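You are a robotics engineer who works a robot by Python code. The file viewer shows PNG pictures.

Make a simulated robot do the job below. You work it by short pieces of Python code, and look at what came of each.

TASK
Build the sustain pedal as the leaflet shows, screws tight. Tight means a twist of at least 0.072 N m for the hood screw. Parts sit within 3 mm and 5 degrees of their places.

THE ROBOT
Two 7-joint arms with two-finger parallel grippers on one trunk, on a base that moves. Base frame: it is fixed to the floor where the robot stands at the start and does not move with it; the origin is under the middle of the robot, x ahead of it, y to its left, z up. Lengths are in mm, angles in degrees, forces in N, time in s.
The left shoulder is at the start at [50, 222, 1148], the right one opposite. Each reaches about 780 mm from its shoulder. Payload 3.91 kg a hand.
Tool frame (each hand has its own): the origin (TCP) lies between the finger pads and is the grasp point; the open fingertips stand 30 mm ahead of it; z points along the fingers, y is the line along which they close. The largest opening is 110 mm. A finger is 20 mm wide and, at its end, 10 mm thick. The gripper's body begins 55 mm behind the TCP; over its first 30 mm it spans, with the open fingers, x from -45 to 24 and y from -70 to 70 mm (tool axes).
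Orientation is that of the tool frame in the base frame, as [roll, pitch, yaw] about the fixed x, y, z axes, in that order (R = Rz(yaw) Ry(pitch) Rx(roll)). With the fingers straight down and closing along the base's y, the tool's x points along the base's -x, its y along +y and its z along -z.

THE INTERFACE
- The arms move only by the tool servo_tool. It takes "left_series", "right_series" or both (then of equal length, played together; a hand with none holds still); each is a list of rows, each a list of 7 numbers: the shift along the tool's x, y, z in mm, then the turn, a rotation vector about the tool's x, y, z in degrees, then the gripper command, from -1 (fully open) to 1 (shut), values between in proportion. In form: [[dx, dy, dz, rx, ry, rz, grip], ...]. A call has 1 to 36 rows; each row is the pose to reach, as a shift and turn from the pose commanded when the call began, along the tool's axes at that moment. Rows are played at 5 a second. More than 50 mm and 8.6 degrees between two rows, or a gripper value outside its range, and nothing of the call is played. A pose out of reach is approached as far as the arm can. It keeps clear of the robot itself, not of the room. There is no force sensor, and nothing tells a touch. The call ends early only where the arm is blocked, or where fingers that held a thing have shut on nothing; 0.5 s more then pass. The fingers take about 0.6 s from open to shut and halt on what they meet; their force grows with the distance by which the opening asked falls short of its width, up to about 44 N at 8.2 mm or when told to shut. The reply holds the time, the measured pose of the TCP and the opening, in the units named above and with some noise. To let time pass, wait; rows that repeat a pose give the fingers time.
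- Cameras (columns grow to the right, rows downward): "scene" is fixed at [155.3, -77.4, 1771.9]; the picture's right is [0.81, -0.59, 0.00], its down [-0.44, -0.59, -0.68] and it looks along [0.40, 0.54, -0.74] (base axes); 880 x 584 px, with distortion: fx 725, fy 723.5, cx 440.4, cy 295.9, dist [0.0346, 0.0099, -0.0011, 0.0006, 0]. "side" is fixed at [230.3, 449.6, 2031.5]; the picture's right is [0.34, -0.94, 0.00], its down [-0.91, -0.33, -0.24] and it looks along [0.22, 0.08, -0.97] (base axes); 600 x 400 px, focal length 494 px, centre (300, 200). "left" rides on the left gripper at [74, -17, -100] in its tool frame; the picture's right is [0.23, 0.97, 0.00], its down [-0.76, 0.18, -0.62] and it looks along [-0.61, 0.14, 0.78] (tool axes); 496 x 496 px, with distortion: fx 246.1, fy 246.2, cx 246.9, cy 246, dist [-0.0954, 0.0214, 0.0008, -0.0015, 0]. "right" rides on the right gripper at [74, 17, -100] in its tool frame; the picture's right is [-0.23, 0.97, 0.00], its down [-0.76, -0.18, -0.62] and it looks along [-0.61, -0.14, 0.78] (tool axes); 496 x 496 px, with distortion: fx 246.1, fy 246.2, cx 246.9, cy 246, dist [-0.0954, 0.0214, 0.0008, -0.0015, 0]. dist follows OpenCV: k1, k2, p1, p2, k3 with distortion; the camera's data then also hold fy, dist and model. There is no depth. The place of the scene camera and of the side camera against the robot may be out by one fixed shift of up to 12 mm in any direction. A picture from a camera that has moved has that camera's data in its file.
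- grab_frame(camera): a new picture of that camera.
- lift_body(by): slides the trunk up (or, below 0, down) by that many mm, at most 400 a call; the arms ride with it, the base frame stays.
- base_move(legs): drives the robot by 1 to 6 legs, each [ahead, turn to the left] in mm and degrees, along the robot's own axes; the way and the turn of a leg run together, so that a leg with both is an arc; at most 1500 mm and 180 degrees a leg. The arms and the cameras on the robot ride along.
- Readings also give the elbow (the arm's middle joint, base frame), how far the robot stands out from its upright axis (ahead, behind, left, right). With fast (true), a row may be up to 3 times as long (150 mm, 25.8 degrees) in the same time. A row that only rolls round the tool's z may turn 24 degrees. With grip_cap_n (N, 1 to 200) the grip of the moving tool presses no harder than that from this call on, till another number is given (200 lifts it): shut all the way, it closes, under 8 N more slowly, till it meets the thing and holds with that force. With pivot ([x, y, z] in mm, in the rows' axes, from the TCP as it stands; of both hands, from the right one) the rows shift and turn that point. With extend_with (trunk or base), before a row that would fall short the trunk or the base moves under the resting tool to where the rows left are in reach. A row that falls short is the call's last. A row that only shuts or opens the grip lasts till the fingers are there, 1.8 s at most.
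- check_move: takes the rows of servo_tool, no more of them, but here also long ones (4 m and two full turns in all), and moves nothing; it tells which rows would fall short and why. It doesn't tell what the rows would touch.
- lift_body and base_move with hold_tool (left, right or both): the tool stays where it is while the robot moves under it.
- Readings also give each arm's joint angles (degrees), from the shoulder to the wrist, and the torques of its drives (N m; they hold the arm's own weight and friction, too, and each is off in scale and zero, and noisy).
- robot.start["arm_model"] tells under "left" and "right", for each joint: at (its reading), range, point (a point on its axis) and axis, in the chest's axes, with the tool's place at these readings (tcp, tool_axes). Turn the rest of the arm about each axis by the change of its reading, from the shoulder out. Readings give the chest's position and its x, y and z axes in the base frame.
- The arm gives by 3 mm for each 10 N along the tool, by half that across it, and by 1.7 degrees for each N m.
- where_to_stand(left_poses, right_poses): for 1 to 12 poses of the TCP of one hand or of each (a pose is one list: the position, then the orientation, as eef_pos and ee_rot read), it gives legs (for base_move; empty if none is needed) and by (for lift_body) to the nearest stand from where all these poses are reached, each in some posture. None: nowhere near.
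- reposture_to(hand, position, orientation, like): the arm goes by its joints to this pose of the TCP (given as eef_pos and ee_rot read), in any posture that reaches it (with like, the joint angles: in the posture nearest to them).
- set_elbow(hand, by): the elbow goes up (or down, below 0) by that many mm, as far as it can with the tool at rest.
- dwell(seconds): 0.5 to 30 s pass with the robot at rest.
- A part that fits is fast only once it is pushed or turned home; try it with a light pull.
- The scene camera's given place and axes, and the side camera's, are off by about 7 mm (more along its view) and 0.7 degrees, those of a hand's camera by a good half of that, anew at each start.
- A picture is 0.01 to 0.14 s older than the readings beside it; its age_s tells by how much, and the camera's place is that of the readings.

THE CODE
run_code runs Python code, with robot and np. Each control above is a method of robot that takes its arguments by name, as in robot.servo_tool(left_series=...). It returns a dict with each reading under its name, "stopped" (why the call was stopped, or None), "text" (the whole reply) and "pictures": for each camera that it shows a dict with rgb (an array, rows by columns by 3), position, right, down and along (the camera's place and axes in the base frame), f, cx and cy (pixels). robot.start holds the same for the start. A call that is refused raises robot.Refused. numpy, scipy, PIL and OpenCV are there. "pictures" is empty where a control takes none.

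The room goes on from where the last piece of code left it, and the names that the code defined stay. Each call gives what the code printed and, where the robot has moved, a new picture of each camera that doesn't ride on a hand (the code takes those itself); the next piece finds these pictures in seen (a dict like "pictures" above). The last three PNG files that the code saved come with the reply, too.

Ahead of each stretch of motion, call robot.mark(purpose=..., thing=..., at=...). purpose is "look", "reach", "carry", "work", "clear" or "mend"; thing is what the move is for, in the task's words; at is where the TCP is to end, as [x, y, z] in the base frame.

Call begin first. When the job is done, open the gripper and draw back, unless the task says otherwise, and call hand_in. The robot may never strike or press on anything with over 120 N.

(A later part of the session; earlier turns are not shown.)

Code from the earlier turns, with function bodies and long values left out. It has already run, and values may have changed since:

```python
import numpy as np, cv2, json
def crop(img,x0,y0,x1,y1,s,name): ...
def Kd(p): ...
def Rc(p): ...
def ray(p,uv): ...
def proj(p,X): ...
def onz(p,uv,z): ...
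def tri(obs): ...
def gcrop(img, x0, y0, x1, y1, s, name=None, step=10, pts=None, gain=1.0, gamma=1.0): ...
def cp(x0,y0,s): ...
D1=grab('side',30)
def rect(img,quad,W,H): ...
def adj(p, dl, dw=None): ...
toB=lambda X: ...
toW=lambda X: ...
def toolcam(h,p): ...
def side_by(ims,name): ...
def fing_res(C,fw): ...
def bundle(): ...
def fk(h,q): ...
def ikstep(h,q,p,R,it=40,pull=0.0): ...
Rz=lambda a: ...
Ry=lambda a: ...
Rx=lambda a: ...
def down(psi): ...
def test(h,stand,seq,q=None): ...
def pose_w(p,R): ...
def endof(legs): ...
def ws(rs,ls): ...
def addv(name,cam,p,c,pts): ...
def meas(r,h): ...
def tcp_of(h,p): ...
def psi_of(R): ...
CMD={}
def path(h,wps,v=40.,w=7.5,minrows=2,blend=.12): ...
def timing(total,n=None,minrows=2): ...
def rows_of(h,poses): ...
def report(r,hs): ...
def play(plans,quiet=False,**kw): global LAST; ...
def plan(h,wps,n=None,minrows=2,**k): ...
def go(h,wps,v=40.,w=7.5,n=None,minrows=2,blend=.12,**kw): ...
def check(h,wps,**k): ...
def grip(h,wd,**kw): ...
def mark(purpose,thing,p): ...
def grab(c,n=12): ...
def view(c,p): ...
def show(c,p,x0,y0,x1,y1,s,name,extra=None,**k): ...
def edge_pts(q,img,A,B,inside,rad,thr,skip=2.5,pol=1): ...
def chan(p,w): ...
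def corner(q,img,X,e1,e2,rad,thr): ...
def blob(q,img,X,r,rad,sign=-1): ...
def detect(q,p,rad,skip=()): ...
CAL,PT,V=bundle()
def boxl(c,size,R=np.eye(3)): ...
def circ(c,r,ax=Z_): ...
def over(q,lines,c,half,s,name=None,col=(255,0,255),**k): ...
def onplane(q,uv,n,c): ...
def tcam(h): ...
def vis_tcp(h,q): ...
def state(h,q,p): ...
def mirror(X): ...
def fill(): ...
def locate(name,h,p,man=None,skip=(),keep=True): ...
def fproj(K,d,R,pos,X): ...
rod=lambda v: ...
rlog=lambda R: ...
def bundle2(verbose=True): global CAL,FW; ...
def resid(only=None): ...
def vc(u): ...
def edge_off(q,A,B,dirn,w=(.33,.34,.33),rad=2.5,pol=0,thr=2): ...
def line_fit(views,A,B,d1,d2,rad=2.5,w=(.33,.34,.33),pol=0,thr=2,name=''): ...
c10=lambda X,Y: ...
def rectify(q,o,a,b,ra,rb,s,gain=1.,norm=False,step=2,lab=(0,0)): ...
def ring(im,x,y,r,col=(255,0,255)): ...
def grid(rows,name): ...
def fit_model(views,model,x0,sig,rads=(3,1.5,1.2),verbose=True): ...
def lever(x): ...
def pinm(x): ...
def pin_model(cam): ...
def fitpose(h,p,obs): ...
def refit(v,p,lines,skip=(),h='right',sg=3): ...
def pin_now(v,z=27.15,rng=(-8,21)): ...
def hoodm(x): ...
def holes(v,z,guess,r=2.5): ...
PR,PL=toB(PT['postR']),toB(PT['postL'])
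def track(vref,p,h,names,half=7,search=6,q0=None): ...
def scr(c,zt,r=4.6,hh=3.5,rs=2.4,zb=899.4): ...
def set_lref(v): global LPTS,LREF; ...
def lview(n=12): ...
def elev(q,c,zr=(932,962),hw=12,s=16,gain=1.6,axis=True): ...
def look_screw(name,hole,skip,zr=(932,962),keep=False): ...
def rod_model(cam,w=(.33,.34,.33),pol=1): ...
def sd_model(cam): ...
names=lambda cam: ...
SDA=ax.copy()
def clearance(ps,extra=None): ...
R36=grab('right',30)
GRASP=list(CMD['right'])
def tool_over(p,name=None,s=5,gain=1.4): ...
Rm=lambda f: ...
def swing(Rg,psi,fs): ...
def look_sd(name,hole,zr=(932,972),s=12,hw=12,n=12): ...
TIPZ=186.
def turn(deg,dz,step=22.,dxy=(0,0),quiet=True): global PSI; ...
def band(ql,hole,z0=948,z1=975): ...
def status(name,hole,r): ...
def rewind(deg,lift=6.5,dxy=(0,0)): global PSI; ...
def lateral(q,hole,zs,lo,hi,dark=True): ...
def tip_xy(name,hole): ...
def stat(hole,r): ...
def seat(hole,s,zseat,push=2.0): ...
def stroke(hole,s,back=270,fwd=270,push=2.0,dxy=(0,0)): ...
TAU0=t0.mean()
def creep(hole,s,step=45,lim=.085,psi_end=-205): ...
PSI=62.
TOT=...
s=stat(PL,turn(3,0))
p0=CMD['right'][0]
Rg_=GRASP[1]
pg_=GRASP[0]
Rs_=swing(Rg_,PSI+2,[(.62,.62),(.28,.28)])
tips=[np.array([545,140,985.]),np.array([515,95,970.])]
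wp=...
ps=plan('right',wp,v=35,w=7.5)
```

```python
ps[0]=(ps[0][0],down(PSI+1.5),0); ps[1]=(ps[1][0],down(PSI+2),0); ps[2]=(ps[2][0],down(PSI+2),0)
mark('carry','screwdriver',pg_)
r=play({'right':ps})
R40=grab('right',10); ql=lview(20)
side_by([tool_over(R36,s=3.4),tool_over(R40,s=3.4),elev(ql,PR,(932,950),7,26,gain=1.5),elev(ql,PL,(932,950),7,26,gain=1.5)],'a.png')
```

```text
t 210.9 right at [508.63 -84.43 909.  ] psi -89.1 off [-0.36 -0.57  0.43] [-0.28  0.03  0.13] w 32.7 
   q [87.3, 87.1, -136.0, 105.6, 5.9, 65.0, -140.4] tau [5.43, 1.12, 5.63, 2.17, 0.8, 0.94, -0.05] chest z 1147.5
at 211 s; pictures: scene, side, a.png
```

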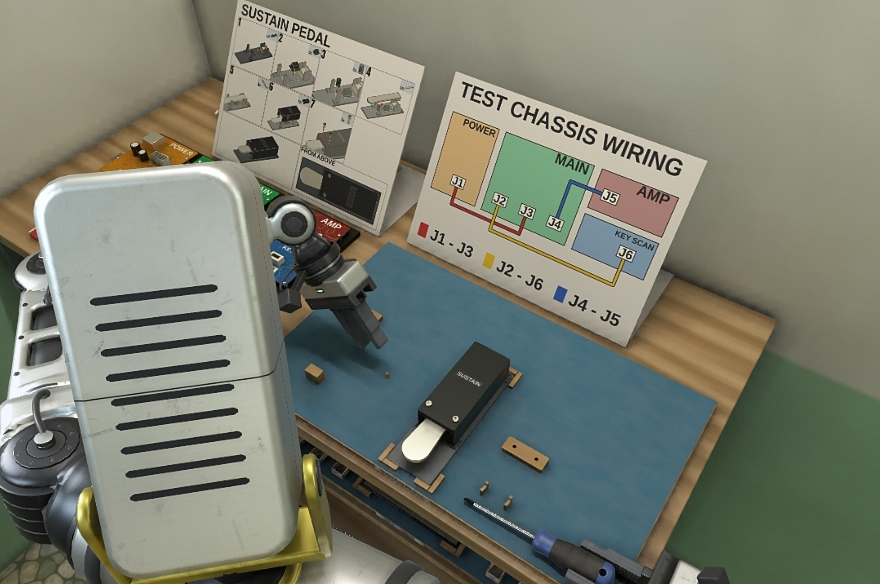

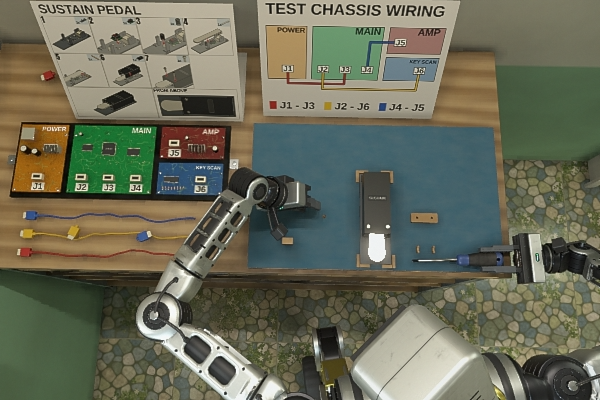

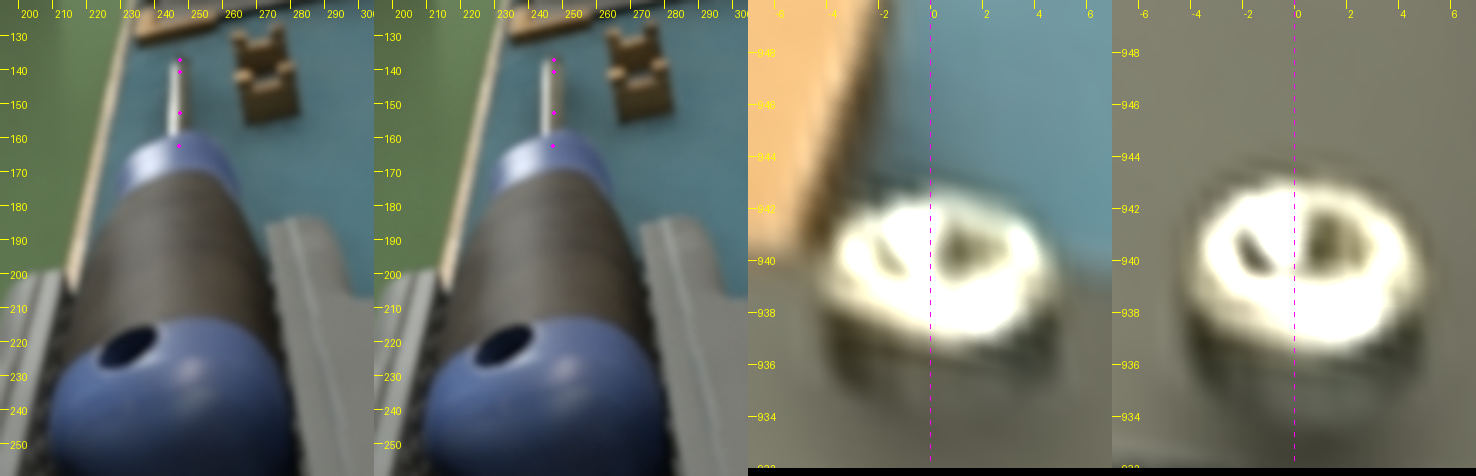

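```python
p0=CMD['right'][0]; pr=p0-75*SDA+[0,0,75]
mark('clear','screwdriver',pr)
grip('right',52,quiet=True)
a=plan('right',[(p0-35*SDA+[0,0,22],None,64,16),(pr,None,110)],v=25)
pl0=CMD['left'][0]
b=plan('left',[(pl0+[-15,30,50],None,45),(pl0+[-45,85,115],None,110)],n=len(a),v=30)
r=play({'right':a,'left':b})
SF=adj(grab('scene',20),CAL['scene']); DF=adj(grab('side',20),CAL['side']); V['SF']=SF; V['DF']=DF
fit_model({'SF':['rear','L0','L1','L2'],'DF':['L1','L2']},hoodm,np.r_[633,181.5,937,-.3,0,0,60.2,145.4],np.array([3,3,.01,2,.01,.01,.01,.01]))
gcrop(SF['rgb'],360,325,640,584,4.5,'a.png',gain=1.3)
side_by([gcrop(p['rgb'],0,100,520,290,1.5,step=100) for p in (D1,DF)],'b.png')
```

```text
t 213.6 right at [ 511.34 -158.55  987.5 ] psi -89.2 off [ 0.56  0.17 -0.15] [-0.28  0.03  0.03] w 109.3 
   q [83.3, 102.2, -114.7, 103.6, -4.1, 79.3, -120.5] tau [3.68, 1.61, 6.26, 1.22, 1.15, 0.63, -0.17] chest z 1150.4
t 213.6 left at [ 574.15  433.46 1073.1 ] psi -0.0 off [ 0.15 -1.54  1.1 ] [-0.  -0.2 -0. ] w 109.9 
   q [89.2, 63.1, -74.2, 95.3, 122.8, -89.4, 27.5] tau [10.31, -0.54, 6.35, -0.37, 0.58, 0.2, 0.06] chest z 1150.4
[632.04 181.98 937.    -0.42  -0.     0.    60.2  145.4 ]
SF rear 34 -0.02/0.09; SF L0 24 0.01/0.08; SF L1 30 0.01/0.03; SF L2 28 0.01/0.03; DF L1 20 0.03/0.06; DF L2 7 -0.04/0.03
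at 214 s; pictures: scene, side, a.png, b.png
```

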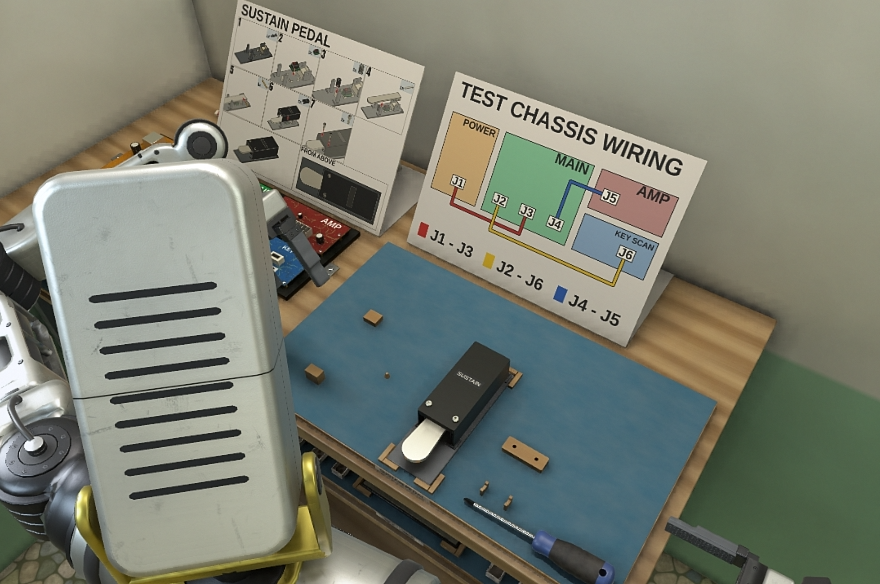

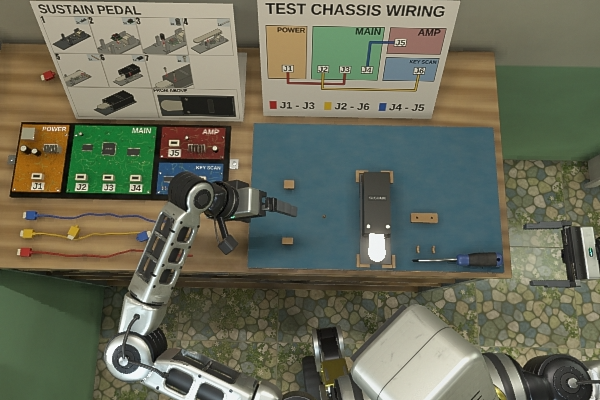

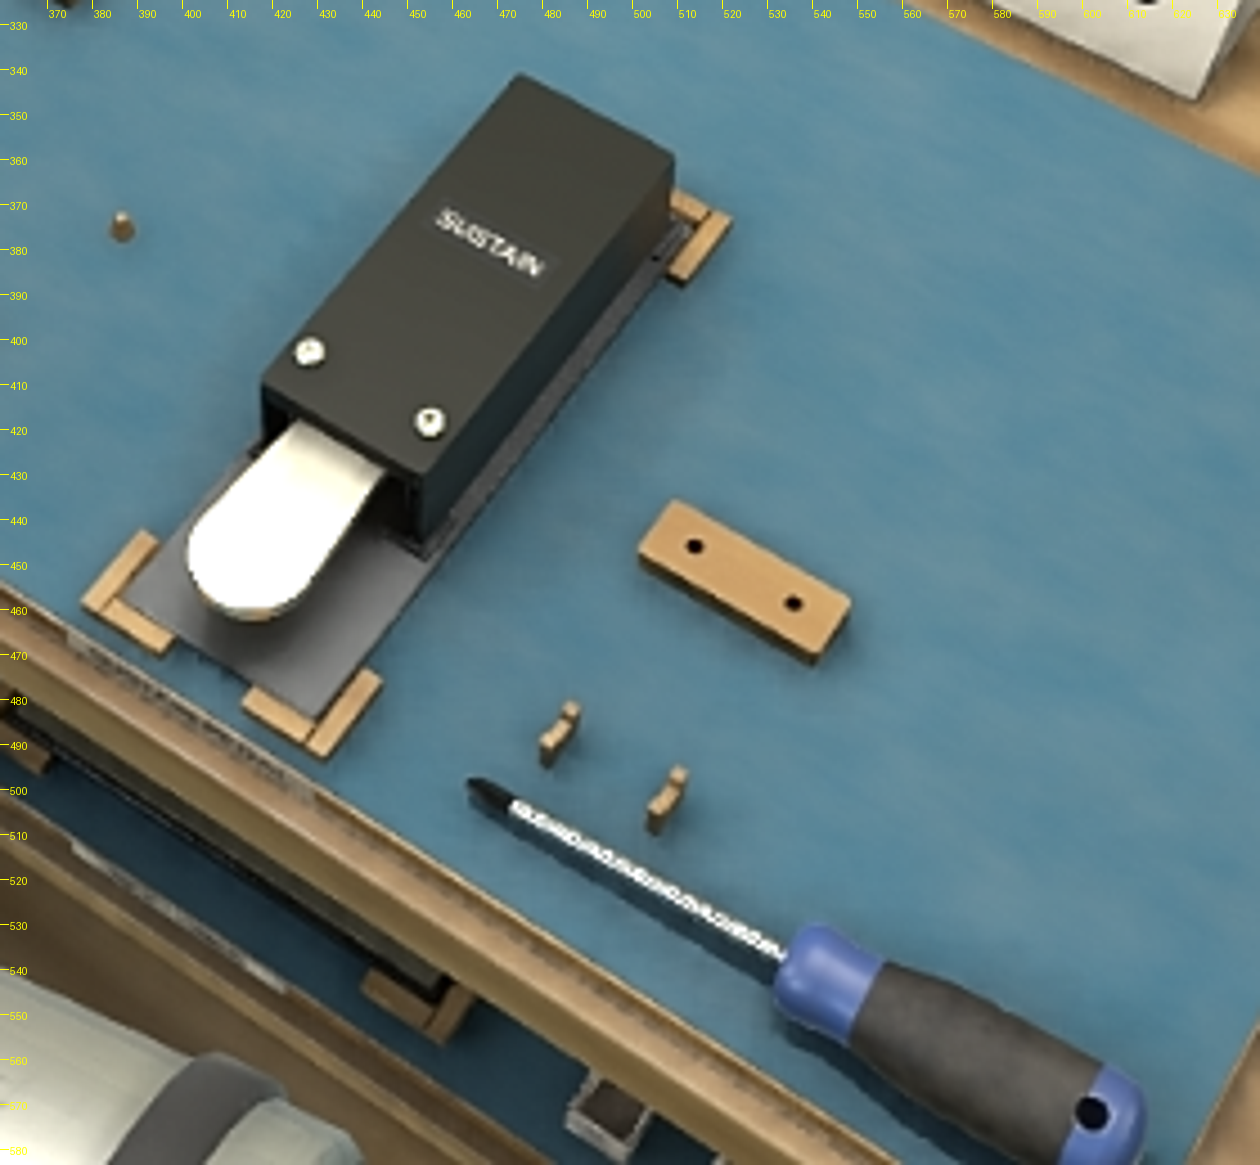

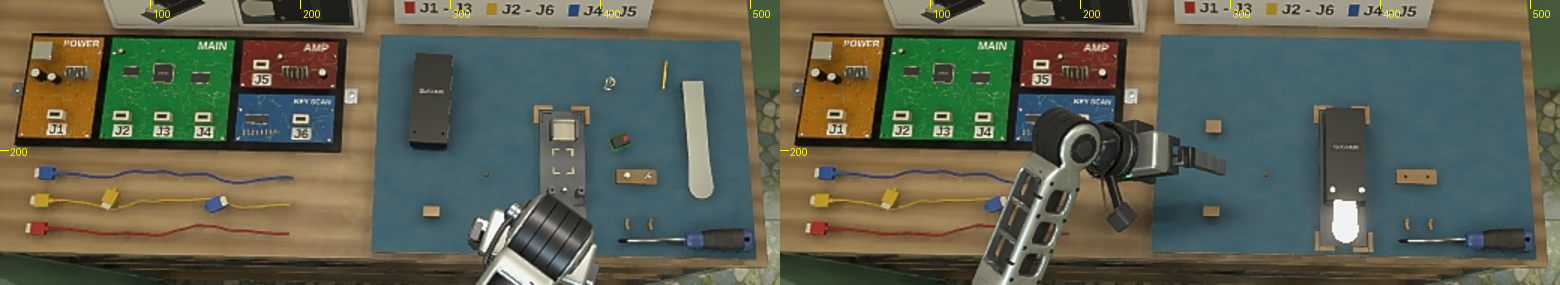

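Request:
hand_in()

```text
Handed in.
```

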